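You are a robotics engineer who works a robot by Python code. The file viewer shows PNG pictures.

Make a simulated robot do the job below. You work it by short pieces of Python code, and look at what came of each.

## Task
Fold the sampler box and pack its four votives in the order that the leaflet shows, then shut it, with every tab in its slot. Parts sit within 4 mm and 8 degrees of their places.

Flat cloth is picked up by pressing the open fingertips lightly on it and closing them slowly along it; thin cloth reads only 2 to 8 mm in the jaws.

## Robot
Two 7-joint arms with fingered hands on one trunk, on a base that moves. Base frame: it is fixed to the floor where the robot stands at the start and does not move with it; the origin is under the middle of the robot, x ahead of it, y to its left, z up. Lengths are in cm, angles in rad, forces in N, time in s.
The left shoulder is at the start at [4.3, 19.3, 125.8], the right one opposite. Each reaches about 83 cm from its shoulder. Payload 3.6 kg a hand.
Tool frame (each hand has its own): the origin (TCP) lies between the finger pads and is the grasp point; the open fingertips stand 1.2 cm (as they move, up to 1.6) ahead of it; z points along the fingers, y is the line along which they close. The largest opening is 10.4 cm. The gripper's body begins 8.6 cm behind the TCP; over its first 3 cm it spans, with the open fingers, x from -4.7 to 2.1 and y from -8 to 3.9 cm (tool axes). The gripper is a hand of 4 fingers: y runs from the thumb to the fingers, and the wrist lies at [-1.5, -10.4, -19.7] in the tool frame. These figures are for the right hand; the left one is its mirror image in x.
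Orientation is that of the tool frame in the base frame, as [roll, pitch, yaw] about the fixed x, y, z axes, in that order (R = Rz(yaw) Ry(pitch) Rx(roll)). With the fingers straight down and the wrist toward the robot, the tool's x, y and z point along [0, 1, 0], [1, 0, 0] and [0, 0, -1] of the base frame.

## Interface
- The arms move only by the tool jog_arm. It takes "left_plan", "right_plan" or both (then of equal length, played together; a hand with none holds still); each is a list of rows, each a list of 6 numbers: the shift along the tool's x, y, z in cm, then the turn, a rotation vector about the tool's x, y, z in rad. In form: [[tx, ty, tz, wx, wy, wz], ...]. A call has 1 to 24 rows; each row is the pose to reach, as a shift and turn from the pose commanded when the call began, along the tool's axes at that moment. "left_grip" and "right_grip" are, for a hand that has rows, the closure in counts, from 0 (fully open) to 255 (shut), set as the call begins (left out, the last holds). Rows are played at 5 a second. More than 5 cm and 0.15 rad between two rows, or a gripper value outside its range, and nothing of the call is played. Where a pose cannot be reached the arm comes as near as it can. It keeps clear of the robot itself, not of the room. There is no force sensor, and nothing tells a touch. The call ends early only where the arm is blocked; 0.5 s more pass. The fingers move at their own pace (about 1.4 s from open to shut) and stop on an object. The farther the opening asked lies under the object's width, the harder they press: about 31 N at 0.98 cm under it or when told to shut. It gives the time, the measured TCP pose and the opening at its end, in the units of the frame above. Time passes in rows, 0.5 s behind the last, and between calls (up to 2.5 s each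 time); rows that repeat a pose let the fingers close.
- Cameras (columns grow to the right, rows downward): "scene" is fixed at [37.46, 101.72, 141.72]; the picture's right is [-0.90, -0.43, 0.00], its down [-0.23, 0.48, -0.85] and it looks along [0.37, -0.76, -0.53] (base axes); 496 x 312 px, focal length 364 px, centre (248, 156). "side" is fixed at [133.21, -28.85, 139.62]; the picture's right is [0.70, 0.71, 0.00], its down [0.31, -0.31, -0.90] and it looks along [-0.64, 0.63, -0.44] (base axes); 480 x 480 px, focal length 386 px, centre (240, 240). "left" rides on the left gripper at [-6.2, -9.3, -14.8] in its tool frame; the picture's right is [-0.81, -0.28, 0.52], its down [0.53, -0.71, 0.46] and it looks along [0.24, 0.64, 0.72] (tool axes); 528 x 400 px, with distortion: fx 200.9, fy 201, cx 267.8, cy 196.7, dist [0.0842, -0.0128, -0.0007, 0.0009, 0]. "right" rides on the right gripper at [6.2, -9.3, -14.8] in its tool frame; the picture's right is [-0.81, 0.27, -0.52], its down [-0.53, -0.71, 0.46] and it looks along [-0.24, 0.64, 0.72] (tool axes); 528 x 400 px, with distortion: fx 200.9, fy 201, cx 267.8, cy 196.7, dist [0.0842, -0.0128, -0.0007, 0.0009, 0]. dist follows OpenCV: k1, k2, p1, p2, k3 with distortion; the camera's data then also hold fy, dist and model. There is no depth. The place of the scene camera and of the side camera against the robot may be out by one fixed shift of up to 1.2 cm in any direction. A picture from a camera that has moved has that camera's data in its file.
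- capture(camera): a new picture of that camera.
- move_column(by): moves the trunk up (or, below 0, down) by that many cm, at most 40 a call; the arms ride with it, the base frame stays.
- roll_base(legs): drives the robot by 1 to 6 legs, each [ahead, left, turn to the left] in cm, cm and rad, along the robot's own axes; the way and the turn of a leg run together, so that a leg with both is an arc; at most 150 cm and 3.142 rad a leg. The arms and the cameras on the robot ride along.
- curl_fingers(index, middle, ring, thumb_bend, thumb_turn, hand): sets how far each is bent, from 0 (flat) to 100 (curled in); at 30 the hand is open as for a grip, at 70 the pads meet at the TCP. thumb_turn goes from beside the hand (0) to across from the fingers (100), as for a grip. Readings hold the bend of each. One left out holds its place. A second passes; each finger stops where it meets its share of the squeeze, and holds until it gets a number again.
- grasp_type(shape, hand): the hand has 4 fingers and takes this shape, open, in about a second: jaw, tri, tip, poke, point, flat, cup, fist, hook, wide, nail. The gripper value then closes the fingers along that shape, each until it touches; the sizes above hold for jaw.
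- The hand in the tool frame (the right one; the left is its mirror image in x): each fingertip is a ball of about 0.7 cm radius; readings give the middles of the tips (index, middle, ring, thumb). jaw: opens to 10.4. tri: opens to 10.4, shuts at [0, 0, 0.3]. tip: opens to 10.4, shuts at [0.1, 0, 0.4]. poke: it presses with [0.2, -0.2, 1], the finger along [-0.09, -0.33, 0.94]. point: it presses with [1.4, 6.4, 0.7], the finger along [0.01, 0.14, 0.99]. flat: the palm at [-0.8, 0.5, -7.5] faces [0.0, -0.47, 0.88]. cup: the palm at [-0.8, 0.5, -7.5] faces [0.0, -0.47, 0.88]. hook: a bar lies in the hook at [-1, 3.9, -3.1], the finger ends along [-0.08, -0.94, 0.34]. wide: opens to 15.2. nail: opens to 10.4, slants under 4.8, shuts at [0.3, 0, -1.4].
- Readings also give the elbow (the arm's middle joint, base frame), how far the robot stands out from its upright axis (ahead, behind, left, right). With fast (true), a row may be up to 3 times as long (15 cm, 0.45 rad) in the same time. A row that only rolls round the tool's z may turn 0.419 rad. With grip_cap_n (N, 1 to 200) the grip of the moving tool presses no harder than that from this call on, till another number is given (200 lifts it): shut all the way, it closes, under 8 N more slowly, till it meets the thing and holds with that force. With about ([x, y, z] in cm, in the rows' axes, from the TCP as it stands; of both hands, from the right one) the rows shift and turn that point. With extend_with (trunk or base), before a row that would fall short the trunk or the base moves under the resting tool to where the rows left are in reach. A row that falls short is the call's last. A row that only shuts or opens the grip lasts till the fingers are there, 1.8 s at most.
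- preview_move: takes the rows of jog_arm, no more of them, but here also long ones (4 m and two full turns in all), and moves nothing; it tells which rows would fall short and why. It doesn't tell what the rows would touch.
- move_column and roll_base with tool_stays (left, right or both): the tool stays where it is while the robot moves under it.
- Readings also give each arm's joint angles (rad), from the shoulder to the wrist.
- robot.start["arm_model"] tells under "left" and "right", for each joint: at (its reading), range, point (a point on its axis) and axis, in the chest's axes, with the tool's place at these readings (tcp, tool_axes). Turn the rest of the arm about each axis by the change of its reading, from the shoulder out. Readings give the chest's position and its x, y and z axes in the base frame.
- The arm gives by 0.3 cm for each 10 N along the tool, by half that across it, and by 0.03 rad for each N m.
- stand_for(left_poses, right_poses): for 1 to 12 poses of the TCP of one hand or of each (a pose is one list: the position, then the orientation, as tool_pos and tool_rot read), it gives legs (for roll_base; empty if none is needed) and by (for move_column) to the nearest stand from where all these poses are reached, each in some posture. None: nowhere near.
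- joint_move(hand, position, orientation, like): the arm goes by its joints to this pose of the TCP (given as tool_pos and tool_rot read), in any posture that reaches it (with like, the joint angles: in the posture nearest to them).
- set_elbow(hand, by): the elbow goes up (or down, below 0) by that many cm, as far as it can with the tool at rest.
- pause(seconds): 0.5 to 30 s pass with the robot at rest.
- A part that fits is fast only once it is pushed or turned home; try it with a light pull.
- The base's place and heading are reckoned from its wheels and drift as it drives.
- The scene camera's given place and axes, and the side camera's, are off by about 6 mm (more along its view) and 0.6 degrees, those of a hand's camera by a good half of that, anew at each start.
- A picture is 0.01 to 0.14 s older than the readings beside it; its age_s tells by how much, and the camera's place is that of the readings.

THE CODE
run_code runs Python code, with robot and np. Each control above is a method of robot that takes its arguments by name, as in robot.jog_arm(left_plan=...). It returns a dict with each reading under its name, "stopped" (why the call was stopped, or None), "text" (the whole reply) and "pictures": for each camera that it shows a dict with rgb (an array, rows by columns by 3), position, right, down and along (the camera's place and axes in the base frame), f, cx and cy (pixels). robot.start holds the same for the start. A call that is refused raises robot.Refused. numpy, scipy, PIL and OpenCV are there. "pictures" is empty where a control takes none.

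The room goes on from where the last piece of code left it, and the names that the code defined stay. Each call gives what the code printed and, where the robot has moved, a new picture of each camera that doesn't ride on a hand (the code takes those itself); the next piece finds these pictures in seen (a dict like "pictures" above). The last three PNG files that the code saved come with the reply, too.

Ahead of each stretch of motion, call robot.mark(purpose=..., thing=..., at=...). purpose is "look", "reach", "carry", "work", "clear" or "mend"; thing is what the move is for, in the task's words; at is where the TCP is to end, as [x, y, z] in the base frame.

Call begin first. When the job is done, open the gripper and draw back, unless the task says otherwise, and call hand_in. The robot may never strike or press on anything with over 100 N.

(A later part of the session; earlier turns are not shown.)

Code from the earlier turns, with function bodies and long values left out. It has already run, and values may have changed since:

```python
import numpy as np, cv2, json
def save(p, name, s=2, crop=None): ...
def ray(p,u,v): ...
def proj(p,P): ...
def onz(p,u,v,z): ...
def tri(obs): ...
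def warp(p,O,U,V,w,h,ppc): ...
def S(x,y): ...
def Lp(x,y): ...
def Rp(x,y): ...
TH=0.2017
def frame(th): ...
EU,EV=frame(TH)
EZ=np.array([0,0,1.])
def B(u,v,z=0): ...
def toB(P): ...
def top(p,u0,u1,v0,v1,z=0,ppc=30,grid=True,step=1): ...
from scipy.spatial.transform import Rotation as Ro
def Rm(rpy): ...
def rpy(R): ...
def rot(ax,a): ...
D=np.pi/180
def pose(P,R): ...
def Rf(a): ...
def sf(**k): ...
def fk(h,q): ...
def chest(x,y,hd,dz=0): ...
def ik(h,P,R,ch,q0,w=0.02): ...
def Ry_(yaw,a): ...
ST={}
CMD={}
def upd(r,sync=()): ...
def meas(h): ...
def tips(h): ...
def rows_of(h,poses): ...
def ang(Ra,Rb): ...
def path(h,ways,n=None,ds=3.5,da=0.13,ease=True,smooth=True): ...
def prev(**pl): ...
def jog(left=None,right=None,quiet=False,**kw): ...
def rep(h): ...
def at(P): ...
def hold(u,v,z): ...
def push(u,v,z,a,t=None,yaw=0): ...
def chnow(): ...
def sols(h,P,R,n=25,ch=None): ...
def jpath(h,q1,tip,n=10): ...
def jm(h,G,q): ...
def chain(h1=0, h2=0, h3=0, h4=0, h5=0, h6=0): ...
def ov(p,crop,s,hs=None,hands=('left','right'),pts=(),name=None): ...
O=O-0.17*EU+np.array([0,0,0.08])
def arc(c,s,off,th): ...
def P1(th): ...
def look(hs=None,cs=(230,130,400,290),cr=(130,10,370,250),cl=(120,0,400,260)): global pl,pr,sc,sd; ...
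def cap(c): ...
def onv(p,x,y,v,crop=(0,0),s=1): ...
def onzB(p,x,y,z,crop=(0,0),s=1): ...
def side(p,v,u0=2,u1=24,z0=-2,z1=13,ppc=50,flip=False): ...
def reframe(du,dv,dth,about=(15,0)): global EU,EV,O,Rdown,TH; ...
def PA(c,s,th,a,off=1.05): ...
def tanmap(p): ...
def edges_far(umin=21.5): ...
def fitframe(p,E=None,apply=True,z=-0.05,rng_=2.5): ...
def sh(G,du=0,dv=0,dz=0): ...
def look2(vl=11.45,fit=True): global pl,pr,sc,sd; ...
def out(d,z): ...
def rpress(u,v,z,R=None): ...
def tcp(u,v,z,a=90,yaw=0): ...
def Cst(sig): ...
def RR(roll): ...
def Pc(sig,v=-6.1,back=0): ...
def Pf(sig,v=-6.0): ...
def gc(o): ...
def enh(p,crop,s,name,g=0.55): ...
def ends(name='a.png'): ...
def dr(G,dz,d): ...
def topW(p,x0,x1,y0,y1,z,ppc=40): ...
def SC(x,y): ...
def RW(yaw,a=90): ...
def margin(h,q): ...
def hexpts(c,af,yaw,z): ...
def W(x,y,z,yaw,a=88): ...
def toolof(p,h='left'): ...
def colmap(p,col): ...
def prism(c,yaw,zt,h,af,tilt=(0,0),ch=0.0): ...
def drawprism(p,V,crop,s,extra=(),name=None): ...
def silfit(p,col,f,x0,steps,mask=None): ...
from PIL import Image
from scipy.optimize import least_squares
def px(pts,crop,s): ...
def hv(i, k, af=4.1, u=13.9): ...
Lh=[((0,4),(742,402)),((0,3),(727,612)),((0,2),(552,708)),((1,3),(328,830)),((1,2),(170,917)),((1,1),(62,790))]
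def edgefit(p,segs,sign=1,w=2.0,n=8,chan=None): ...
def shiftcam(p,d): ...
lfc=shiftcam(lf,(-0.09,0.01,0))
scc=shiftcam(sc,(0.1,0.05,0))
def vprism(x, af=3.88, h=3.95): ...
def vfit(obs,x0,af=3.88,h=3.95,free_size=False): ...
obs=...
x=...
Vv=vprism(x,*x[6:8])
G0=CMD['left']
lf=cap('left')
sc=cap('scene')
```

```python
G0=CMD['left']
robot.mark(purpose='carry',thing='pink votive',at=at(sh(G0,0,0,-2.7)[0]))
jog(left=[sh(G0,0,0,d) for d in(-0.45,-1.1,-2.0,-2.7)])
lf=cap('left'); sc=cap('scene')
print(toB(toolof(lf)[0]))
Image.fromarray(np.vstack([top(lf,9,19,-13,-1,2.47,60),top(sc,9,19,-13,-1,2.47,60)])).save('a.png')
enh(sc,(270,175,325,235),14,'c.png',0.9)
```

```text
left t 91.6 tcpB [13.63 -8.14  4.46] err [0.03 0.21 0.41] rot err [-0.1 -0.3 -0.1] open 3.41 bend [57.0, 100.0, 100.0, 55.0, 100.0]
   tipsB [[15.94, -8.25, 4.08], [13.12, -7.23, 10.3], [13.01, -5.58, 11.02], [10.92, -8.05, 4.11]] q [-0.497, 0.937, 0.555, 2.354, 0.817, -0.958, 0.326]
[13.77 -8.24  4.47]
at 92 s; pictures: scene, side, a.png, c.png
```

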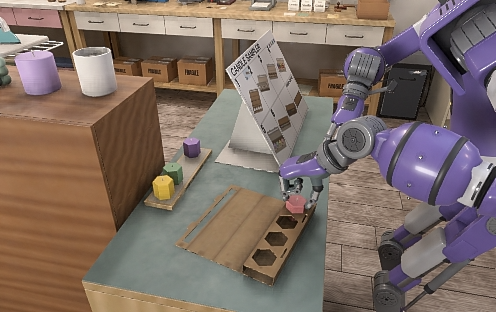

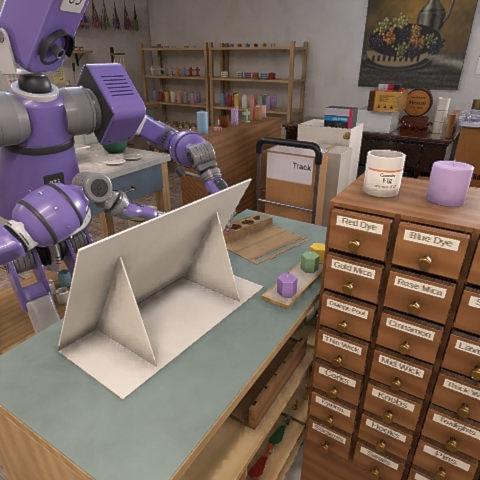

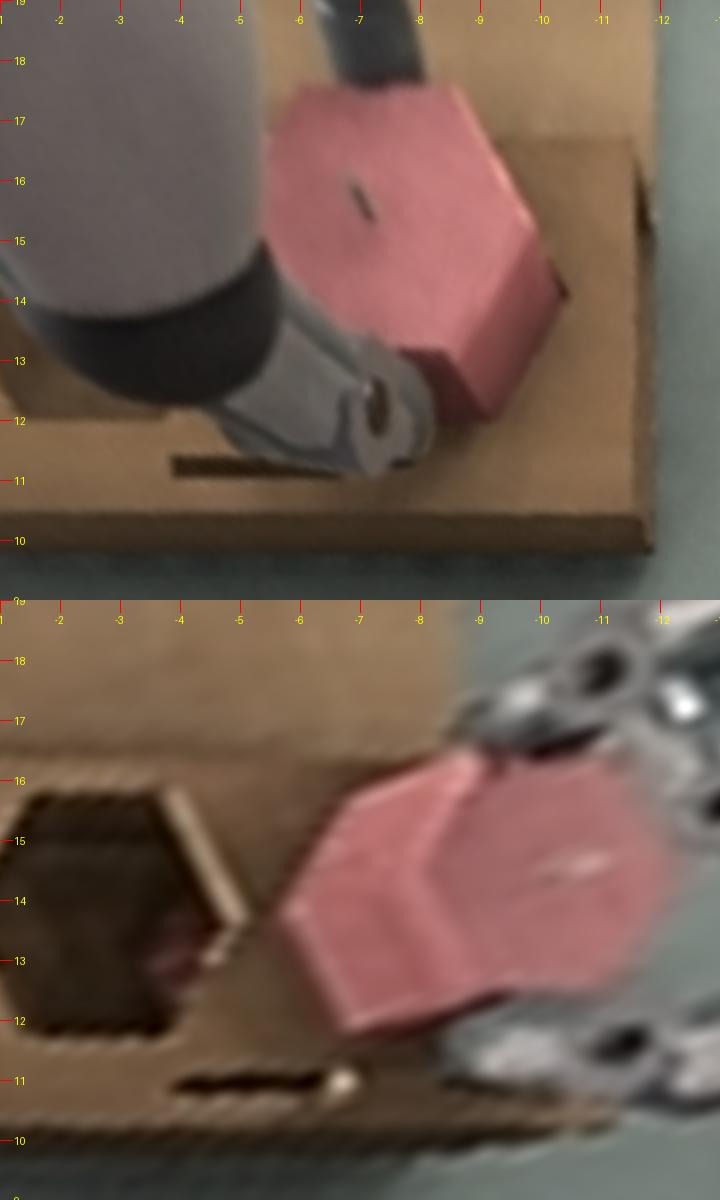

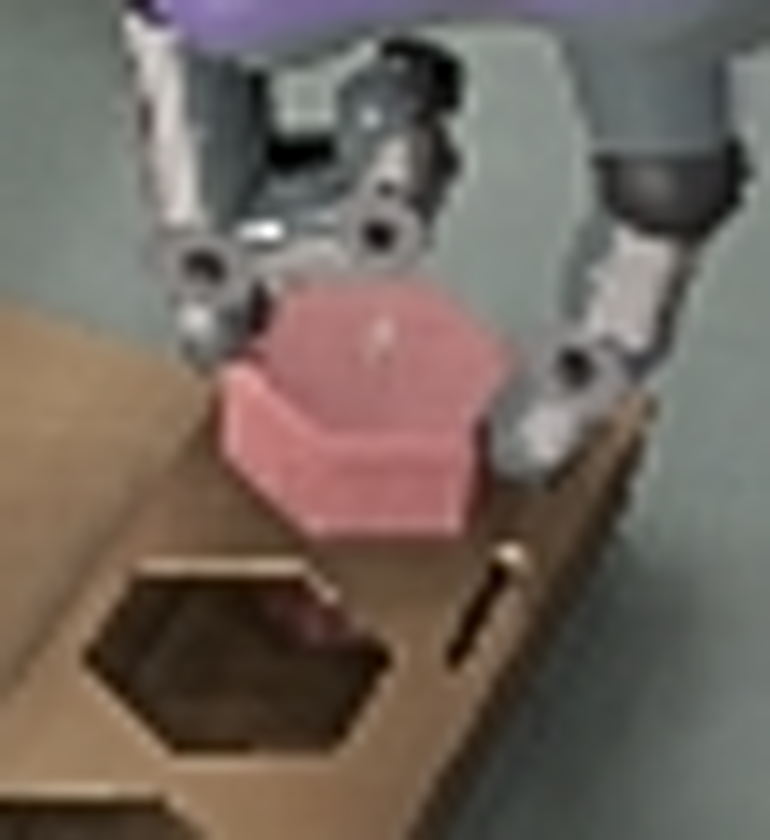

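```python
G0=sh(CMD['left'],0,0,-0.2)
GY=W(83.9,49.35,96.2,10,87)
old=CMD['left']; CMD['left']=G0
p=[G0,G0]+path('left',[sh(G0,0,0.1,3.2),W(62,44,98.5,1,88),W(78,48.2,99,8,87),GY],ds=3.6)
CMD['left']=old
print(len(p)); prev(left=p)
print(robot.start['arm_model']['left'].keys() if isinstance(robot.start['arm_model']['left'],dict) else robot.start['arm_model']['left'])
```

```text
13
every row is in reach
left fingertips at the last pose, as now bent (base frame): [[86.1, 49.9, 96.1], [83.1, 50.3, 102.2], [82.7, 51.8, 102.9], [81.2, 49.0, 95.9]]
dict_keys(['at', 'range', 'point', 'axis', 'slides', 'tcp', 'tool_axes'])
at 92 s; pictures: scene, side
```

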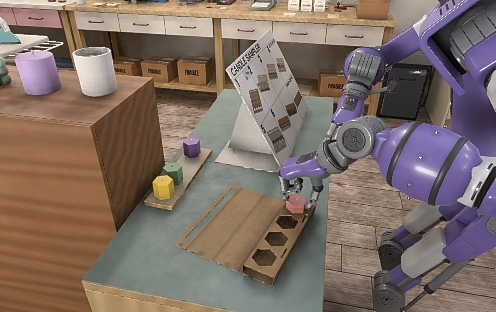

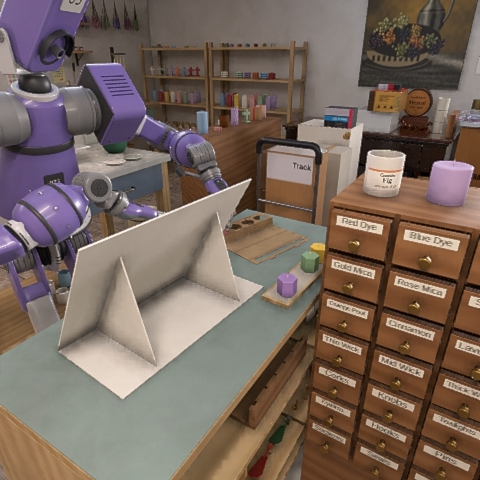

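```python
GY=W(83.7,49.3,96.2,10,87)
robot.mark(purpose='clear',thing='pink votive',at=at(sh(G0,0,0,3.2)[0]))
jog(left=[G0,G0],left_grip=118,quiet=True)
print(ST['left_opening'],ST['left_fingertips'])
robot.mark(purpose='reach',thing='yellow votive',at=at(GY[0]))
jog(left=path('left',[sh(G0,0,0.1,3.4),W(62,44,98.5,1,88),W(78,48.2,98.6,8,87),GY],ds=3.6))
lf=cap('left'); sc=cap('scene'); sd=cap('side')
print(toolof(lf)[0],ST['left_fingertips'])
Vy=prism((84.1,49.4),10,93.2,3.95,3.92); Vg=prism((85.45,44.05),3,93.2,3.95,3.92)
drawprism(lf,[Vy,Vg],(220,150,400,320),6,name='l.png')
drawprism(sc,[Vy,Vg],(120,100,220,220),8,name='sc.png'); enh(sc,(240,175,330,290),8,'b.png',0.9)
```

```text
3.96 [[0.03, 2.73, 0.36], [0.9, -0.29, -5.86], [2.55, -0.39, -6.58], [0.17, -3.01, 0.27]]
left t 95.2 tcpB [42.53  0.36  8.48] err [-0.24  0.03  0.26] rot err [ 0.1  0.2 -0. ] open 5.7 bend [48.0, 93.0, 95.0, 48.0, 100.0]
   tipsB [[45.92, 1.11, 8.15], [41.86, 1.2, 13.17], [41.03, 2.58, 14.06], [39.06, -0.32, 7.94]] q [-0.887, 2.314, 0.497, 1.258, 1.625, -0.297, 0.682]
[83.45 49.24 96.44] [[0.03, 3.45, 0.5], [0.96, -0.25, -4.71], [2.49, -0.73, -5.62], [0.05, -3.56, 0.37]]
at 95 s; pictures: scene, side, l.png, sc.png, b.png
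```

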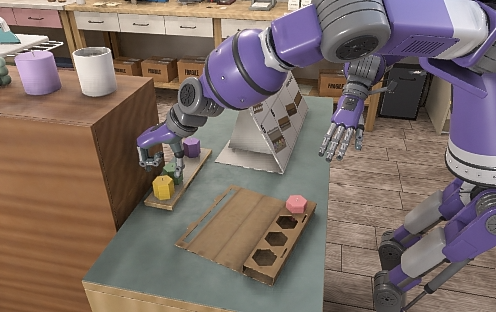

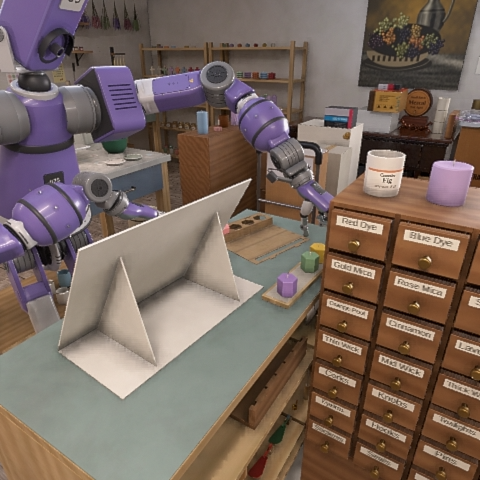

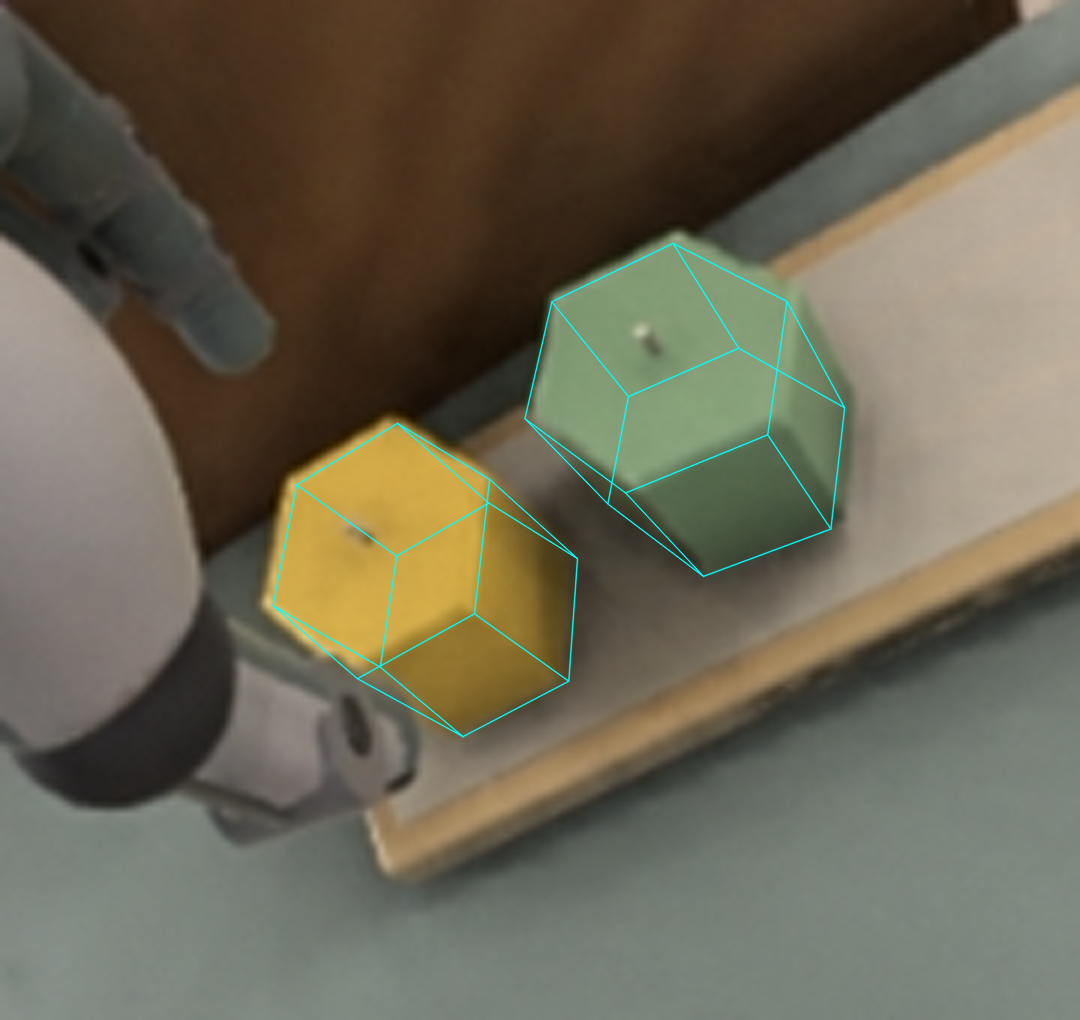

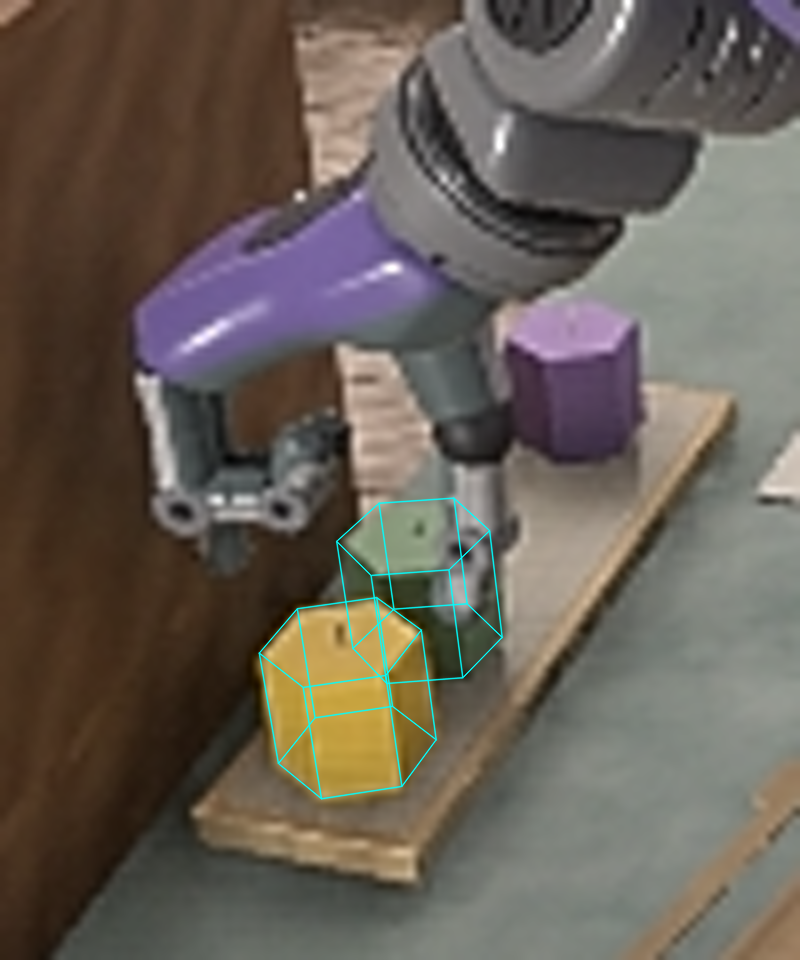

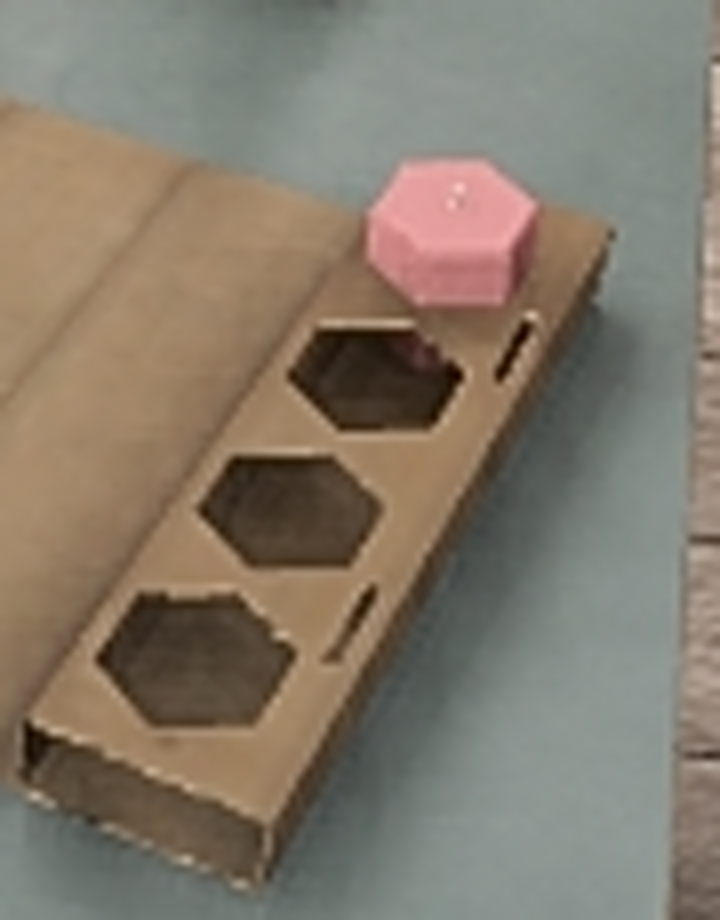

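```python
def topfit(p,ks,q,z=93.2,x0=(84,49,10,3.9)):
    def res(x):
        H=np.vstack([hexpts(x[:2],x[3],x[2],z)[:6],[[x[0],x[1],z]]])
        return (proj(p,H[ks])-q).ravel()
    r=least_squares(res,x0); return np.round(r.x,2),np.round(r.fun,1)
print(topfit(lf,[5,0,1,3,4,6],px([(392,413),(288,480),(260,603),(468,608),(485,470),(368,540)],(220,150),6)))
print(topfit(lf,[5,0,2,3,4,6],px([(682,230),(553,297),(630,488),(773,425),(797,290),(657,350)],(220,150),6),x0=(85,44,3,3.9)))
Image.fromarray(topW(lf,80,89,40,54,93.2,70)).save('a.png')
```

```text
(array([84.25, 49.53, 10.21,  4.08]), array([-0.4,  0.2, -0.3, -0.3,  0.2, -0.1,  0.2,  0.3, -0.1,  0.2,  0.3,
       -0.3]))
(array([85.57, 43.92,  2.95,  4.01]), array([-0.5,  0.3,  0.3, -0.9,  0.1, -0.3,  0.6,  0.2, -0.2,  0.1, -0.3,
        0.5]))
at 95 s; pictures: a.png
```

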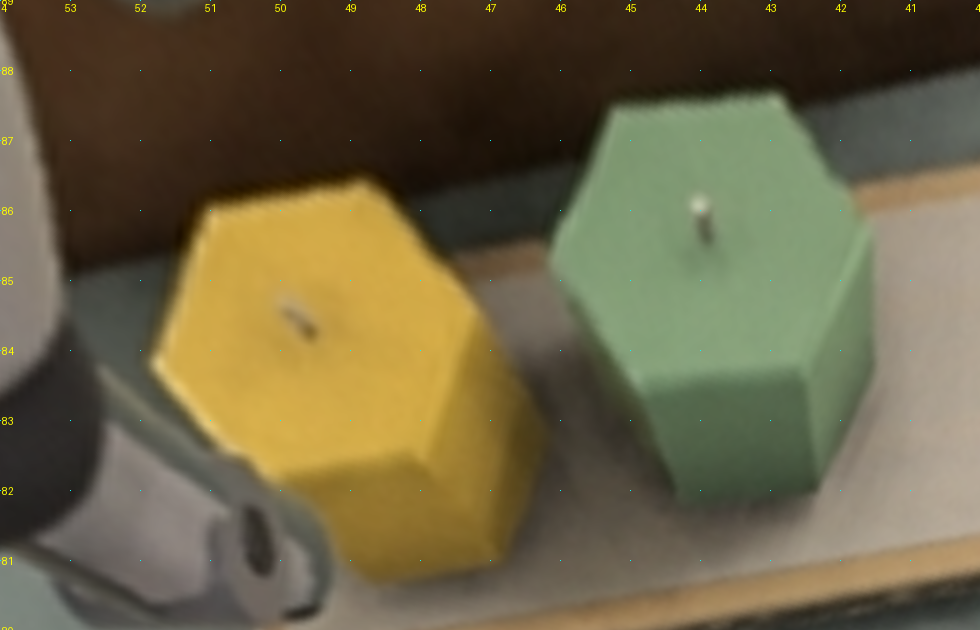

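```python
G=W(84.08,49.38,92.65,10,87.5)
robot.mark(purpose='reach',thing='yellow votive',at=at(G[0]))
jog(left=path('left',[W(84.08,49.38,95.0,10,87.5),G],n=3),quiet=True)
print(meas('left')[0])
lfa=cap('left')
if not ST['stopped']:
    jog(left=[G,G],left_grip=255,grip_cap_n=14)
print(meas('left')[0], ST['left_fingertips'])
lf=cap('left'); sc=cap('scene'); lf0=lf
Vy=prism((84.2,49.5),10,93.2,3.95,3.95)
Image.fromarray(np.hstack([drawprism(lfa,Vy,(220,170,340,300),5),drawprism(lf,Vy,(220,170,340,300),5)])).save('l.png')
drawprism(sc,[Vy],(130,130,200,220),10,name='sc.png')
```

```text
[83.7  49.62 92.84]
left t 98.1 tcpB [42.76  0.64  4.87] err [-0.39  0.22  0.2 ] rot err [ 0.   0.1 -0. ] open 3.45 bend [57.0, 98.0, 100.0, 56.0, 100.0]
   tipsB [[45.03, 1.04, 4.52], [42.03, 1.5, 10.31], [41.41, 2.88, 11.14], [40.2, 0.13, 4.46]] q [-1.005, 2.34, 0.534, 1.173, 1.665, -0.25, 0.646]
[83.7  49.61 92.85] [[-0.08, 2.29, 0.45], [0.99, -0.3, -5.46], [2.48, -0.59, -6.3], [0.03, -2.62, 0.3]]
at 98 s; pictures: scene, side, l.png, sc.png
```

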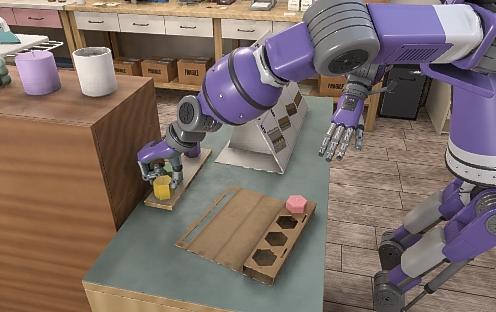

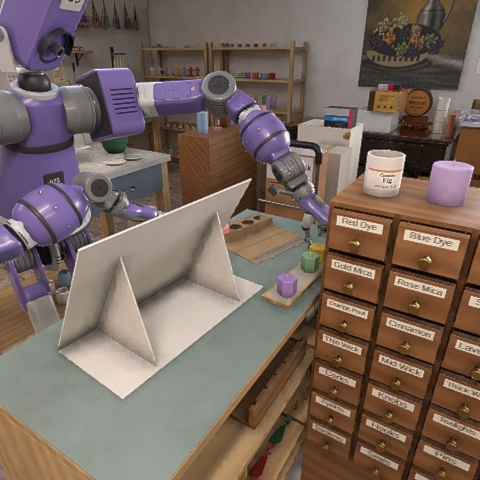

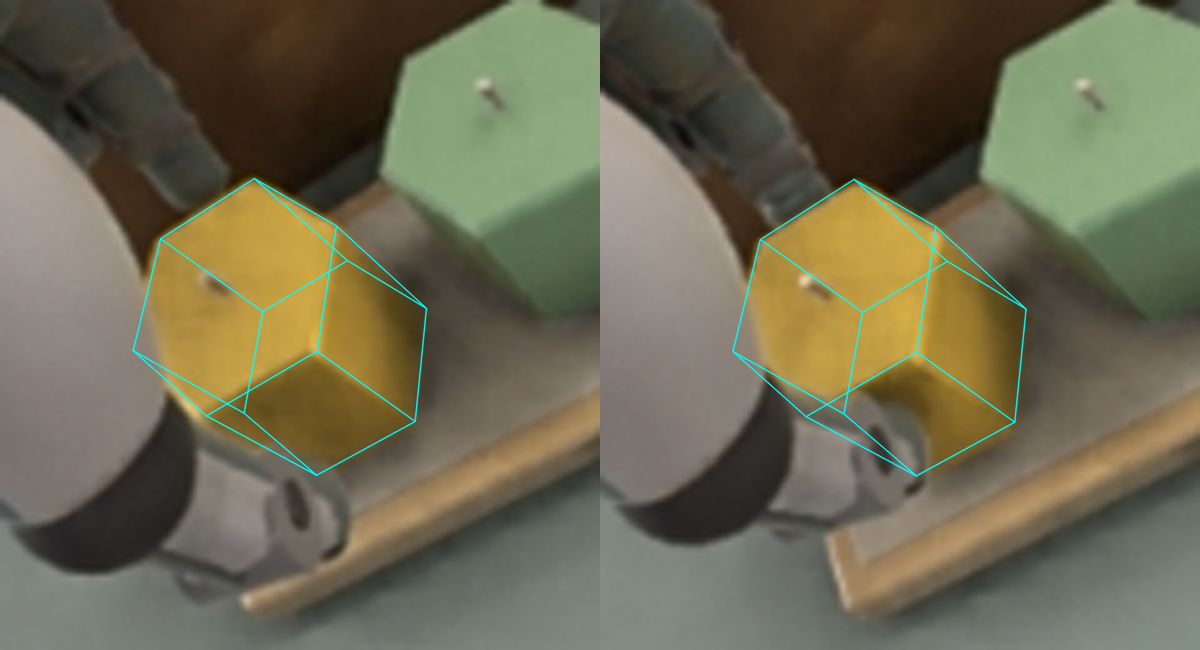

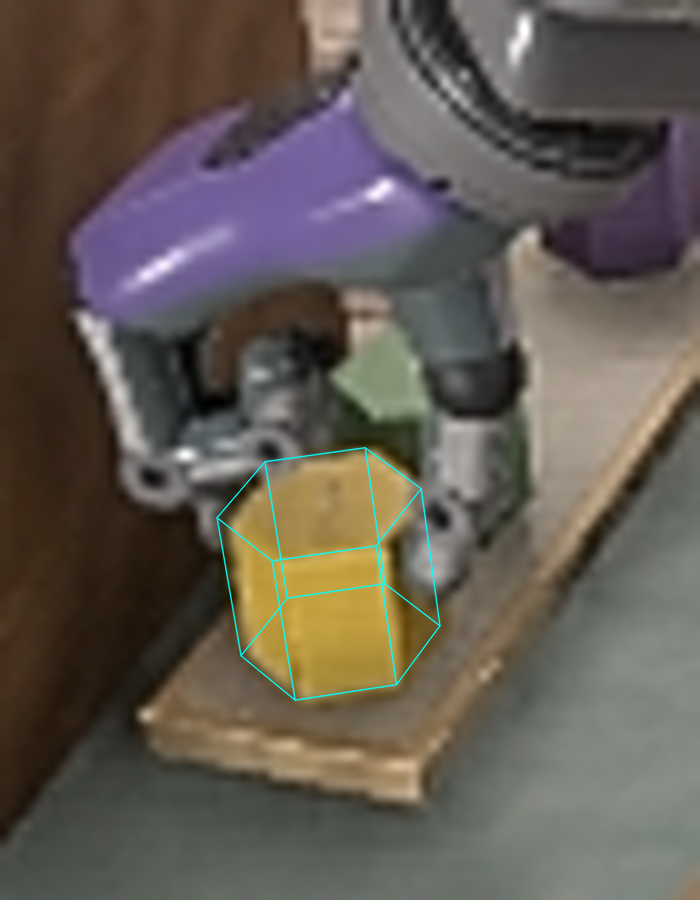

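```python
GH=tcp(13.55,-2.85,7.2,87.5,-0.2)
ways=[W(83.8,49.4,96.6,10,87.5),W(79.0,49.4,98.2,8,87.5),W(66,48.3,98.8,2,87.5),(GH[0]+[1.2,0.3,2.2],GH[1]),GH]
p=path('left',ways,ds=3.0)
r=robot.preview_move(left_plan=rows_of('left',p)); print(r['text'][:200])
if 'every row' in r['text']:
    robot.mark(purpose='carry',thing='yellow votive',at=at(GH[0]))
    jog(left=p)
    lf=cap('left'); sc=cap('scene')
    print(toB(toolof(lf)[0]),ST['left_fingertips'])
    Image.fromarray(np.vstack([top(lf,9,21,-11,6,2.47,50),top(sc,9,21,-11,6,2.47,50)])).save('a.png')
    enh(lf,(230,195,350,305),9,'l2.png',0.9)
    enh(sc,(262,185,312,240),18,'c.png',0.9)
```

```text
every row is in reach
left fingertips at the last pose, as now bent (base frame): [[56.6, 47.1, 95.0], [53.8, 48.2, 100.8], [53.6, 49.8, 101.6], [51.7, 47.4, 94.9]]
left t 101.5 tcpB [13.3  -2.82  7.41] err [-0.25  0.03  0.21] rot err [-0.1  0.2 -0.2] open 3.44 bend [57.0, 100.0, 100.0, 56.0, 100.0]
   tipsB [[15.61, -2.92, 7.05], [12.91, -1.91, 13.32], [12.7, -0.27, 14.0], [10.72, -2.87, 7.03]] q [-0.445, 0.853, 0.752, 2.251, 1.061, -1.077, 0.049]
[13.18 -2.7   7.42] [[-0.08, 2.29, 0.45], [0.89, -0.16, -5.92], [2.53, -0.35, -6.61], [-0.07, -2.59, 0.28]]
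at 102 s; pictures: scene, side, a.png, l2.png, c.png
```

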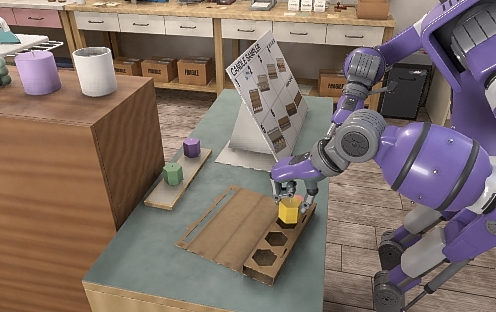

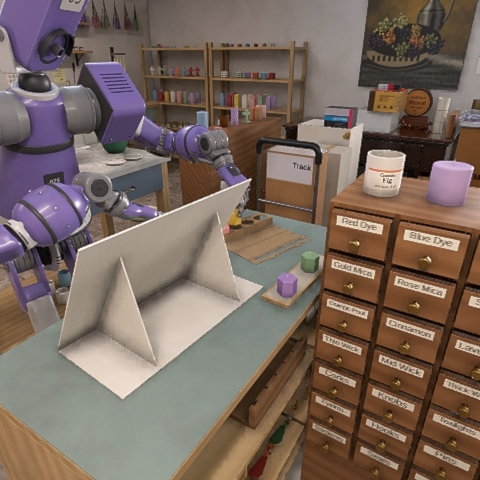

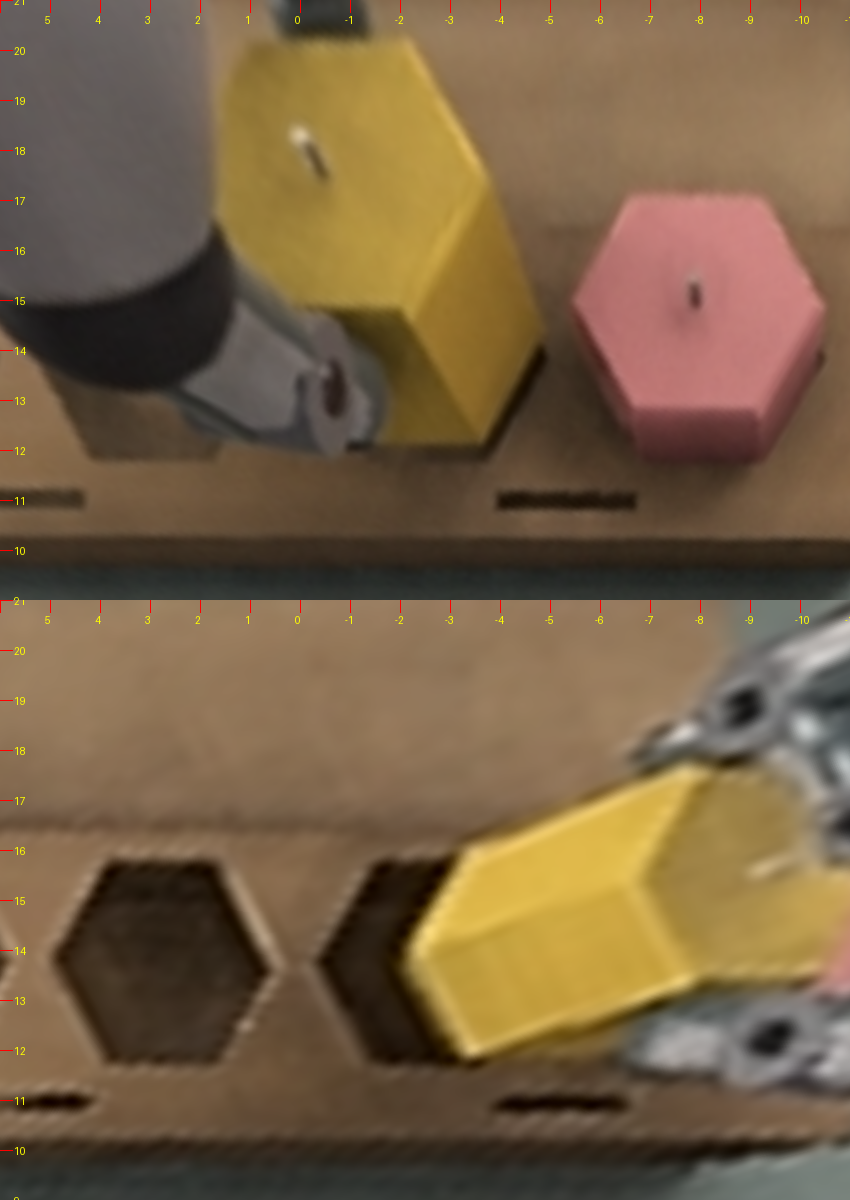

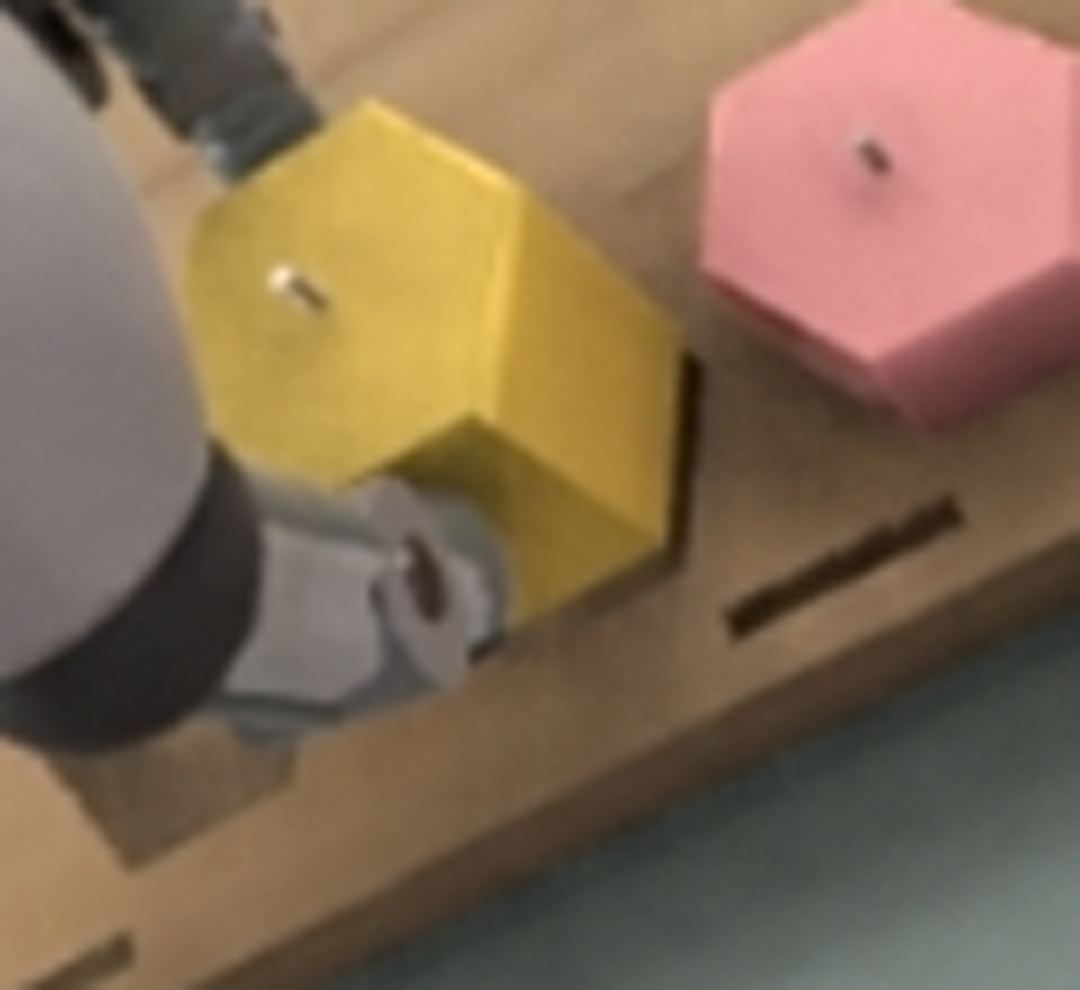

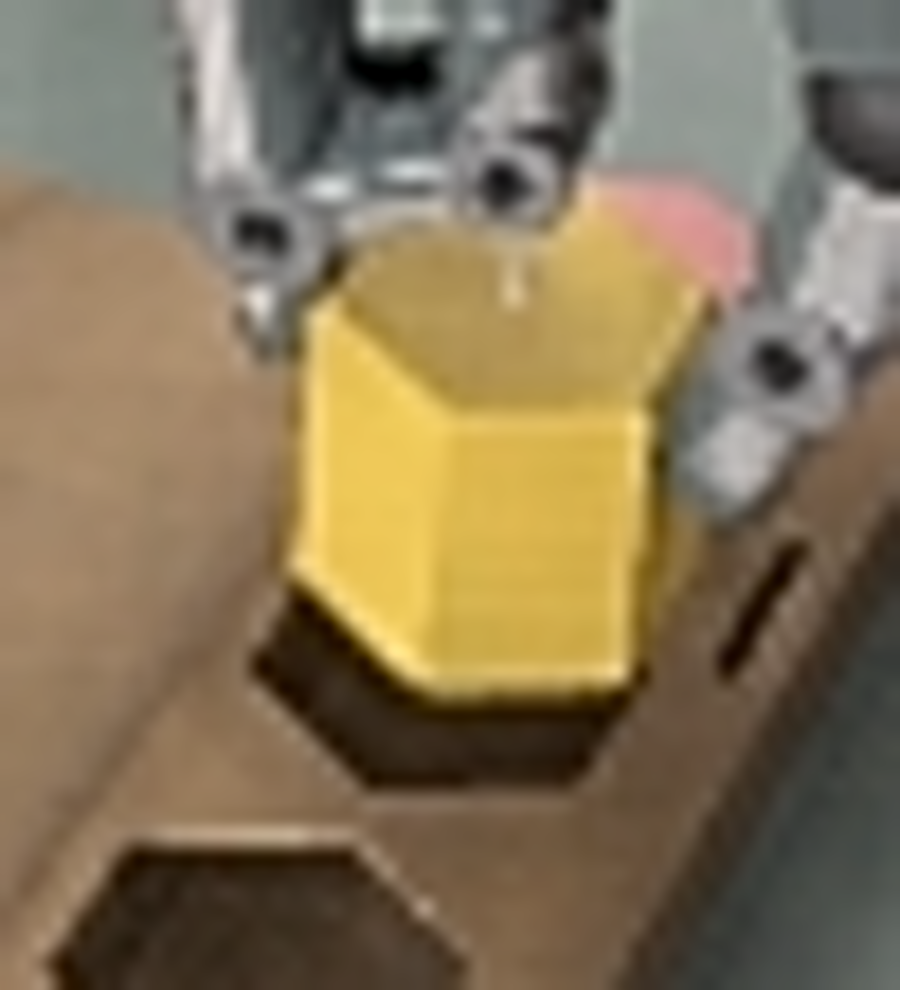

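```python
def holecal(p,obs,crop,s):
    d=[]
    for (i,k),q in obs:
        q=px([q],crop,s)[0]; d.append(toB(hv(i,k,4.13))-toB(onz(p,q[0],q[1],O[2]+2.47)))
    print(np.round(d,2)[:,:2].tolist()); return shiftcam(p,np.mean(d,0))
lfc=holecal(lf,[((1,4),(701,360)),((1,3),(683,572)),((2,3),(292,790)),((2,2),(130,870))],(230,195),9)
scc=holecal(sc,[((1,0),(247,665)),((1,1),(365,790)),((1,2),(578,788)),((2,0),(45,975))],(262,185),18)
obs=[(lfc,[5,4,3,10,9,12],px([(370,97),(524,190),(484,415),(686,335),(665,545),(325,312)],(230,195),9),1),
     (scc,[0,1,2,3,6,7,8,12],px([(312,308),(448,415),(650,410),(715,290),(293,572),(425,697),(630,692),(513,312)],(262,185),18),1.5)]
x,r=vfit(obs,[13.9,-2.7,3.8,0,0,0],3.93,3.97); print(np.round(x,2),np.round(r,1))
```

```text
[[-0.0, -0.14], [0.08, -0.18], [0.12, -0.25], [0.0, -0.29]]
[[0.16, 0.07], [0.1, -0.0], [0.14, -0.06], [0.23, -0.04]]
[13.57 -3.07  3.72  0.61  0.25  0.45] [-0.1  1.2 -0.7  0.   0.3  0.1 -0.3  0.4  0.2 -0.4  0.8 -0.4  0.  -0.1
 -0.7  0.3 -0.2  0.   0.4  0.1  0.5  0.5 -0.3 -0.3 -0.5 -0.6  0.3 -1.1]
at 102 s; pictures: none, as the robot has not moved
```

```python
G0=CMD['left']
robot.mark(purpose='carry',thing='yellow votive',at=at(sh(G0,0.32,0.32,-0.95)[0]))
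jog(left=[sh(G0,0.32,0.32,-0.45),sh(G0,0.32,0.32,-0.95)])
lf=cap('left'); sc=cap('scene')
print(toB(toolof(lf)[0]))
Image.fromarray(np.vstack([top(lf,9,19,-9,4,2.47,60),top(sc,9,19,-9,4,2.47,60)])).save('a.png')
```

```text
left t 102.2 tcpB [13.67 -2.4   6.59] err [-0.2   0.13  0.34] rot err [-0.2  0.2 -0.2] open 3.44 bend [57.0, 100.0, 100.0, 56.0, 100.0]
   tipsB [[15.97, -2.5, 6.23], [13.27, -1.48, 12.5], [13.07, 0.16, 13.17], [11.09, -2.45, 6.21]] q [-0.431, 0.86, 0.717, 2.22, 1.051, -1.051, 0.04]
[13.69 -2.41  6.52]
at 102 s; pictures: scene, side, a.png
```

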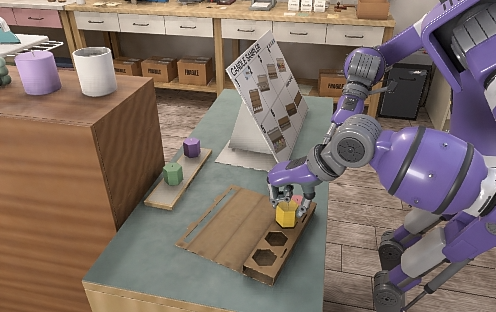

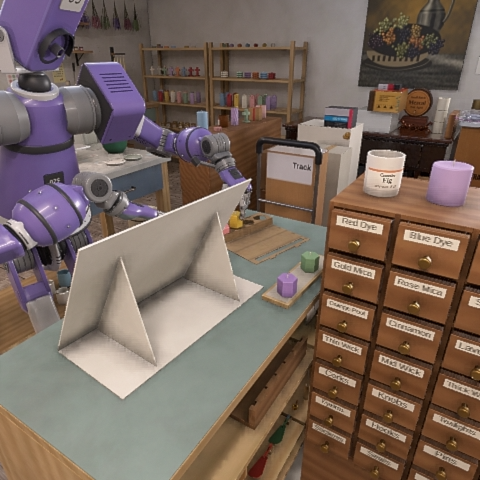

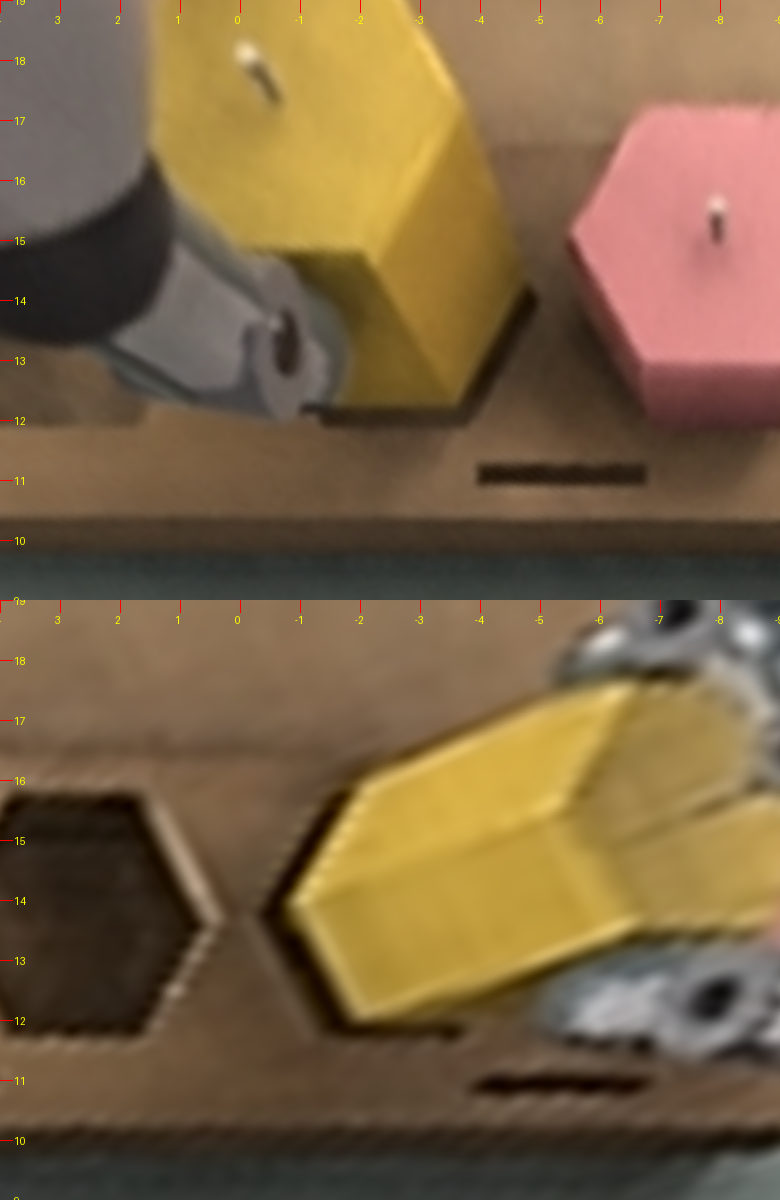

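```python
G0=CMD['left']
robot.mark(purpose='carry',thing='yellow votive',at=at(sh(G0,0,0,-2.7)[0]))
jog(left=[sh(G0,0,-0.03,d) for d in(-0.55,-1.2,-2.05,-2.7)])
lf=cap('left'); sc=cap('scene')
Image.fromarray(np.vstack([top(lf,9,19,-11,4,2.47,60),top(sc,9,19,-11,4,2.47,60)])).save('a.png')
```

```text
left t 103.3 tcpB [13.75 -2.71  3.9 ] err [-0.12 -0.15  0.35] rot err [-0.2  0.2 -0.2] open 3.44 bend [57.0, 100.0, 100.0, 56.0, 100.0]
   tipsB [[16.05, -2.81, 3.54], [13.35, -1.8, 9.81], [13.15, -0.15, 10.48], [11.17, -2.77, 3.52]] q [-0.417, 0.84, 0.635, 2.182, 0.998, -0.991, 0.023]
at 103 s; pictures: scene, side, a.png
```

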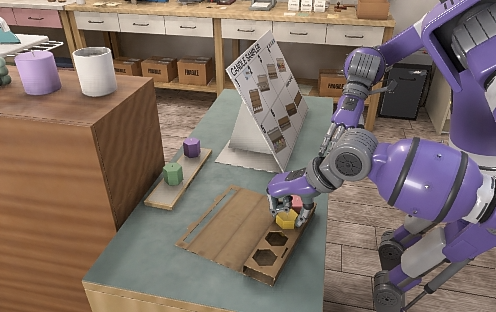

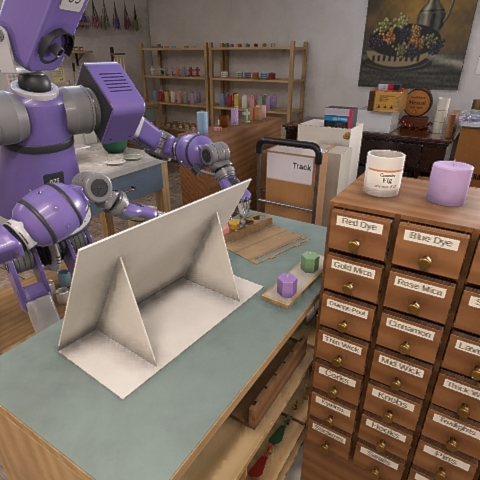

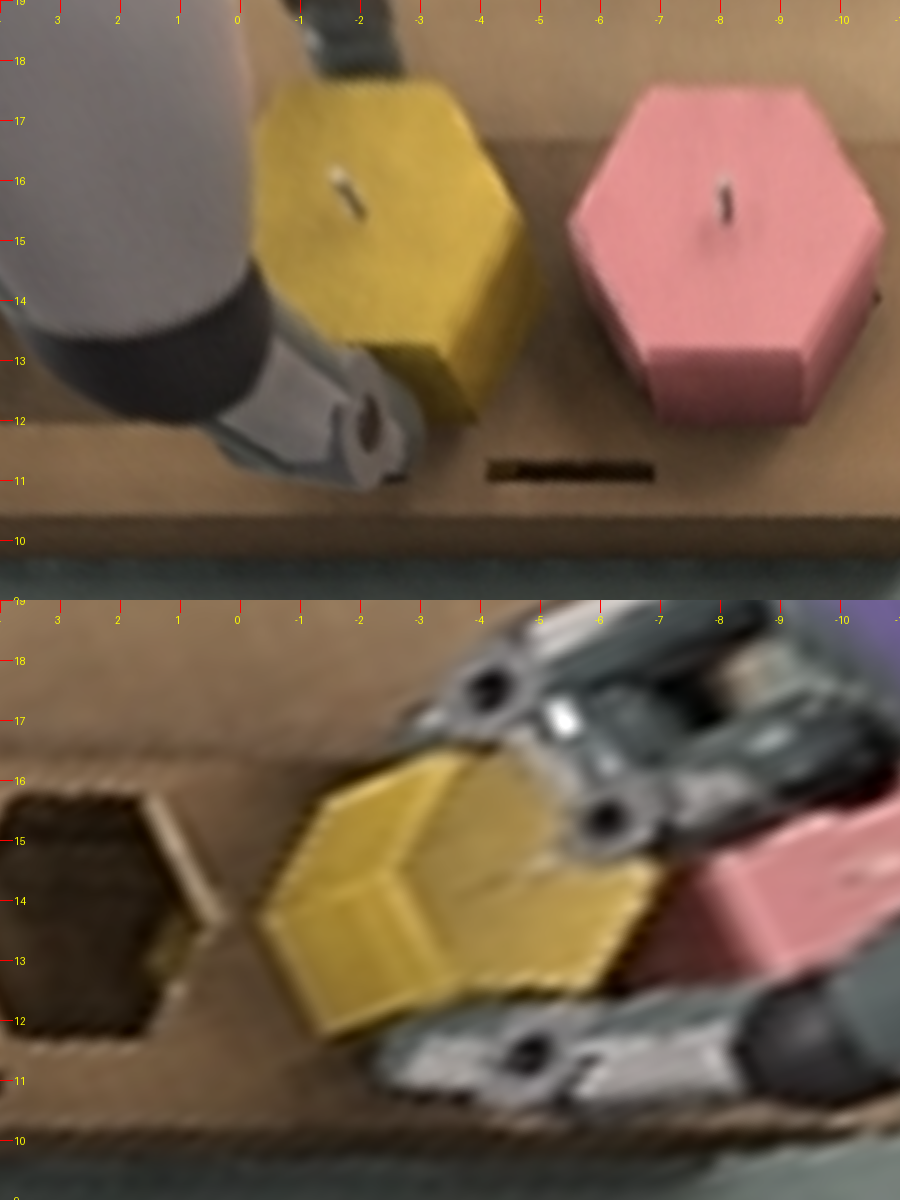

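```python
G0=CMD['left']
GG=W(85.45,43.85,92.6,3,87.5)
p=path('left',[sh(G0,0,0,3.6),W(62,46.5,98.3,0,87.5),W(80,44.5,98.6,3,87.5),W(85.3,43.85,96.8,3,87.5),W(85.45,43.85,95,3,87.5),GG],ds=3.3)
r=robot.preview_move(left_plan=rows_of('left',p)); print(r['text'][:200],len(p))
print([np.round(g[0],1).tolist() for g in p[-5:]])
if 'every row' in r['text']:
    robot.mark(purpose='clear',thing='yellow votive',at=at(sh(G0,0,0,3.6)[0]))
    jog(left=[G0],left_grip=118,quiet=True)
    print(ST['left_opening'])
    robot.mark(purpose='reach',thing='green votive',at=at(GG[0]))
    jog(left=p)
    lf=cap('left'); sc=cap('scene')
    print(meas('left')[0])
    Vg=prism((85.52,43.92),3,93.2,3.95,3.95)
    drawprism(lf,Vg,(220,120,420,300),5,name='l.png'); drawprism(sc,[Vg],(130,120,330,290),5,name='sc.png')
```

```text
every row is in reach
left fingertips at the last pose, as now bent (base frame): [[87.7, 44.0, 92.4], [84.9, 44.9, 98.6], [84.6, 46.5, 99.3], [82.8, 43.8, 92.3]] 13
[[78.3, 44.7, 98.5], [81.5, 44.3, 98.0], [84.3, 44.0, 96.8], [85.4, 43.8, 94.2], [85.4, 43.8, 92.6]]
6.2
left t 108.1 tcpB [44.74 -4.93  4.68] err [0.04 0.12 0.06] rot err [-0.   0.3 -0.1] open 5.67 bend [48.0, 93.0, 95.0, 48.0, 100.0]
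   tipsB [[48.33, -4.71, 4.41], [44.08, -4.15, 9.36], [43.64, -2.53, 10.27], [41.06, -5.24, 4.23]] q [1.086, 0.691, -0.496, 1.185, 0.759, -1.038, 0.122]
[85.49 43.97 92.66]
at 108 s; pictures: scene, side, l.png, sc.png
```

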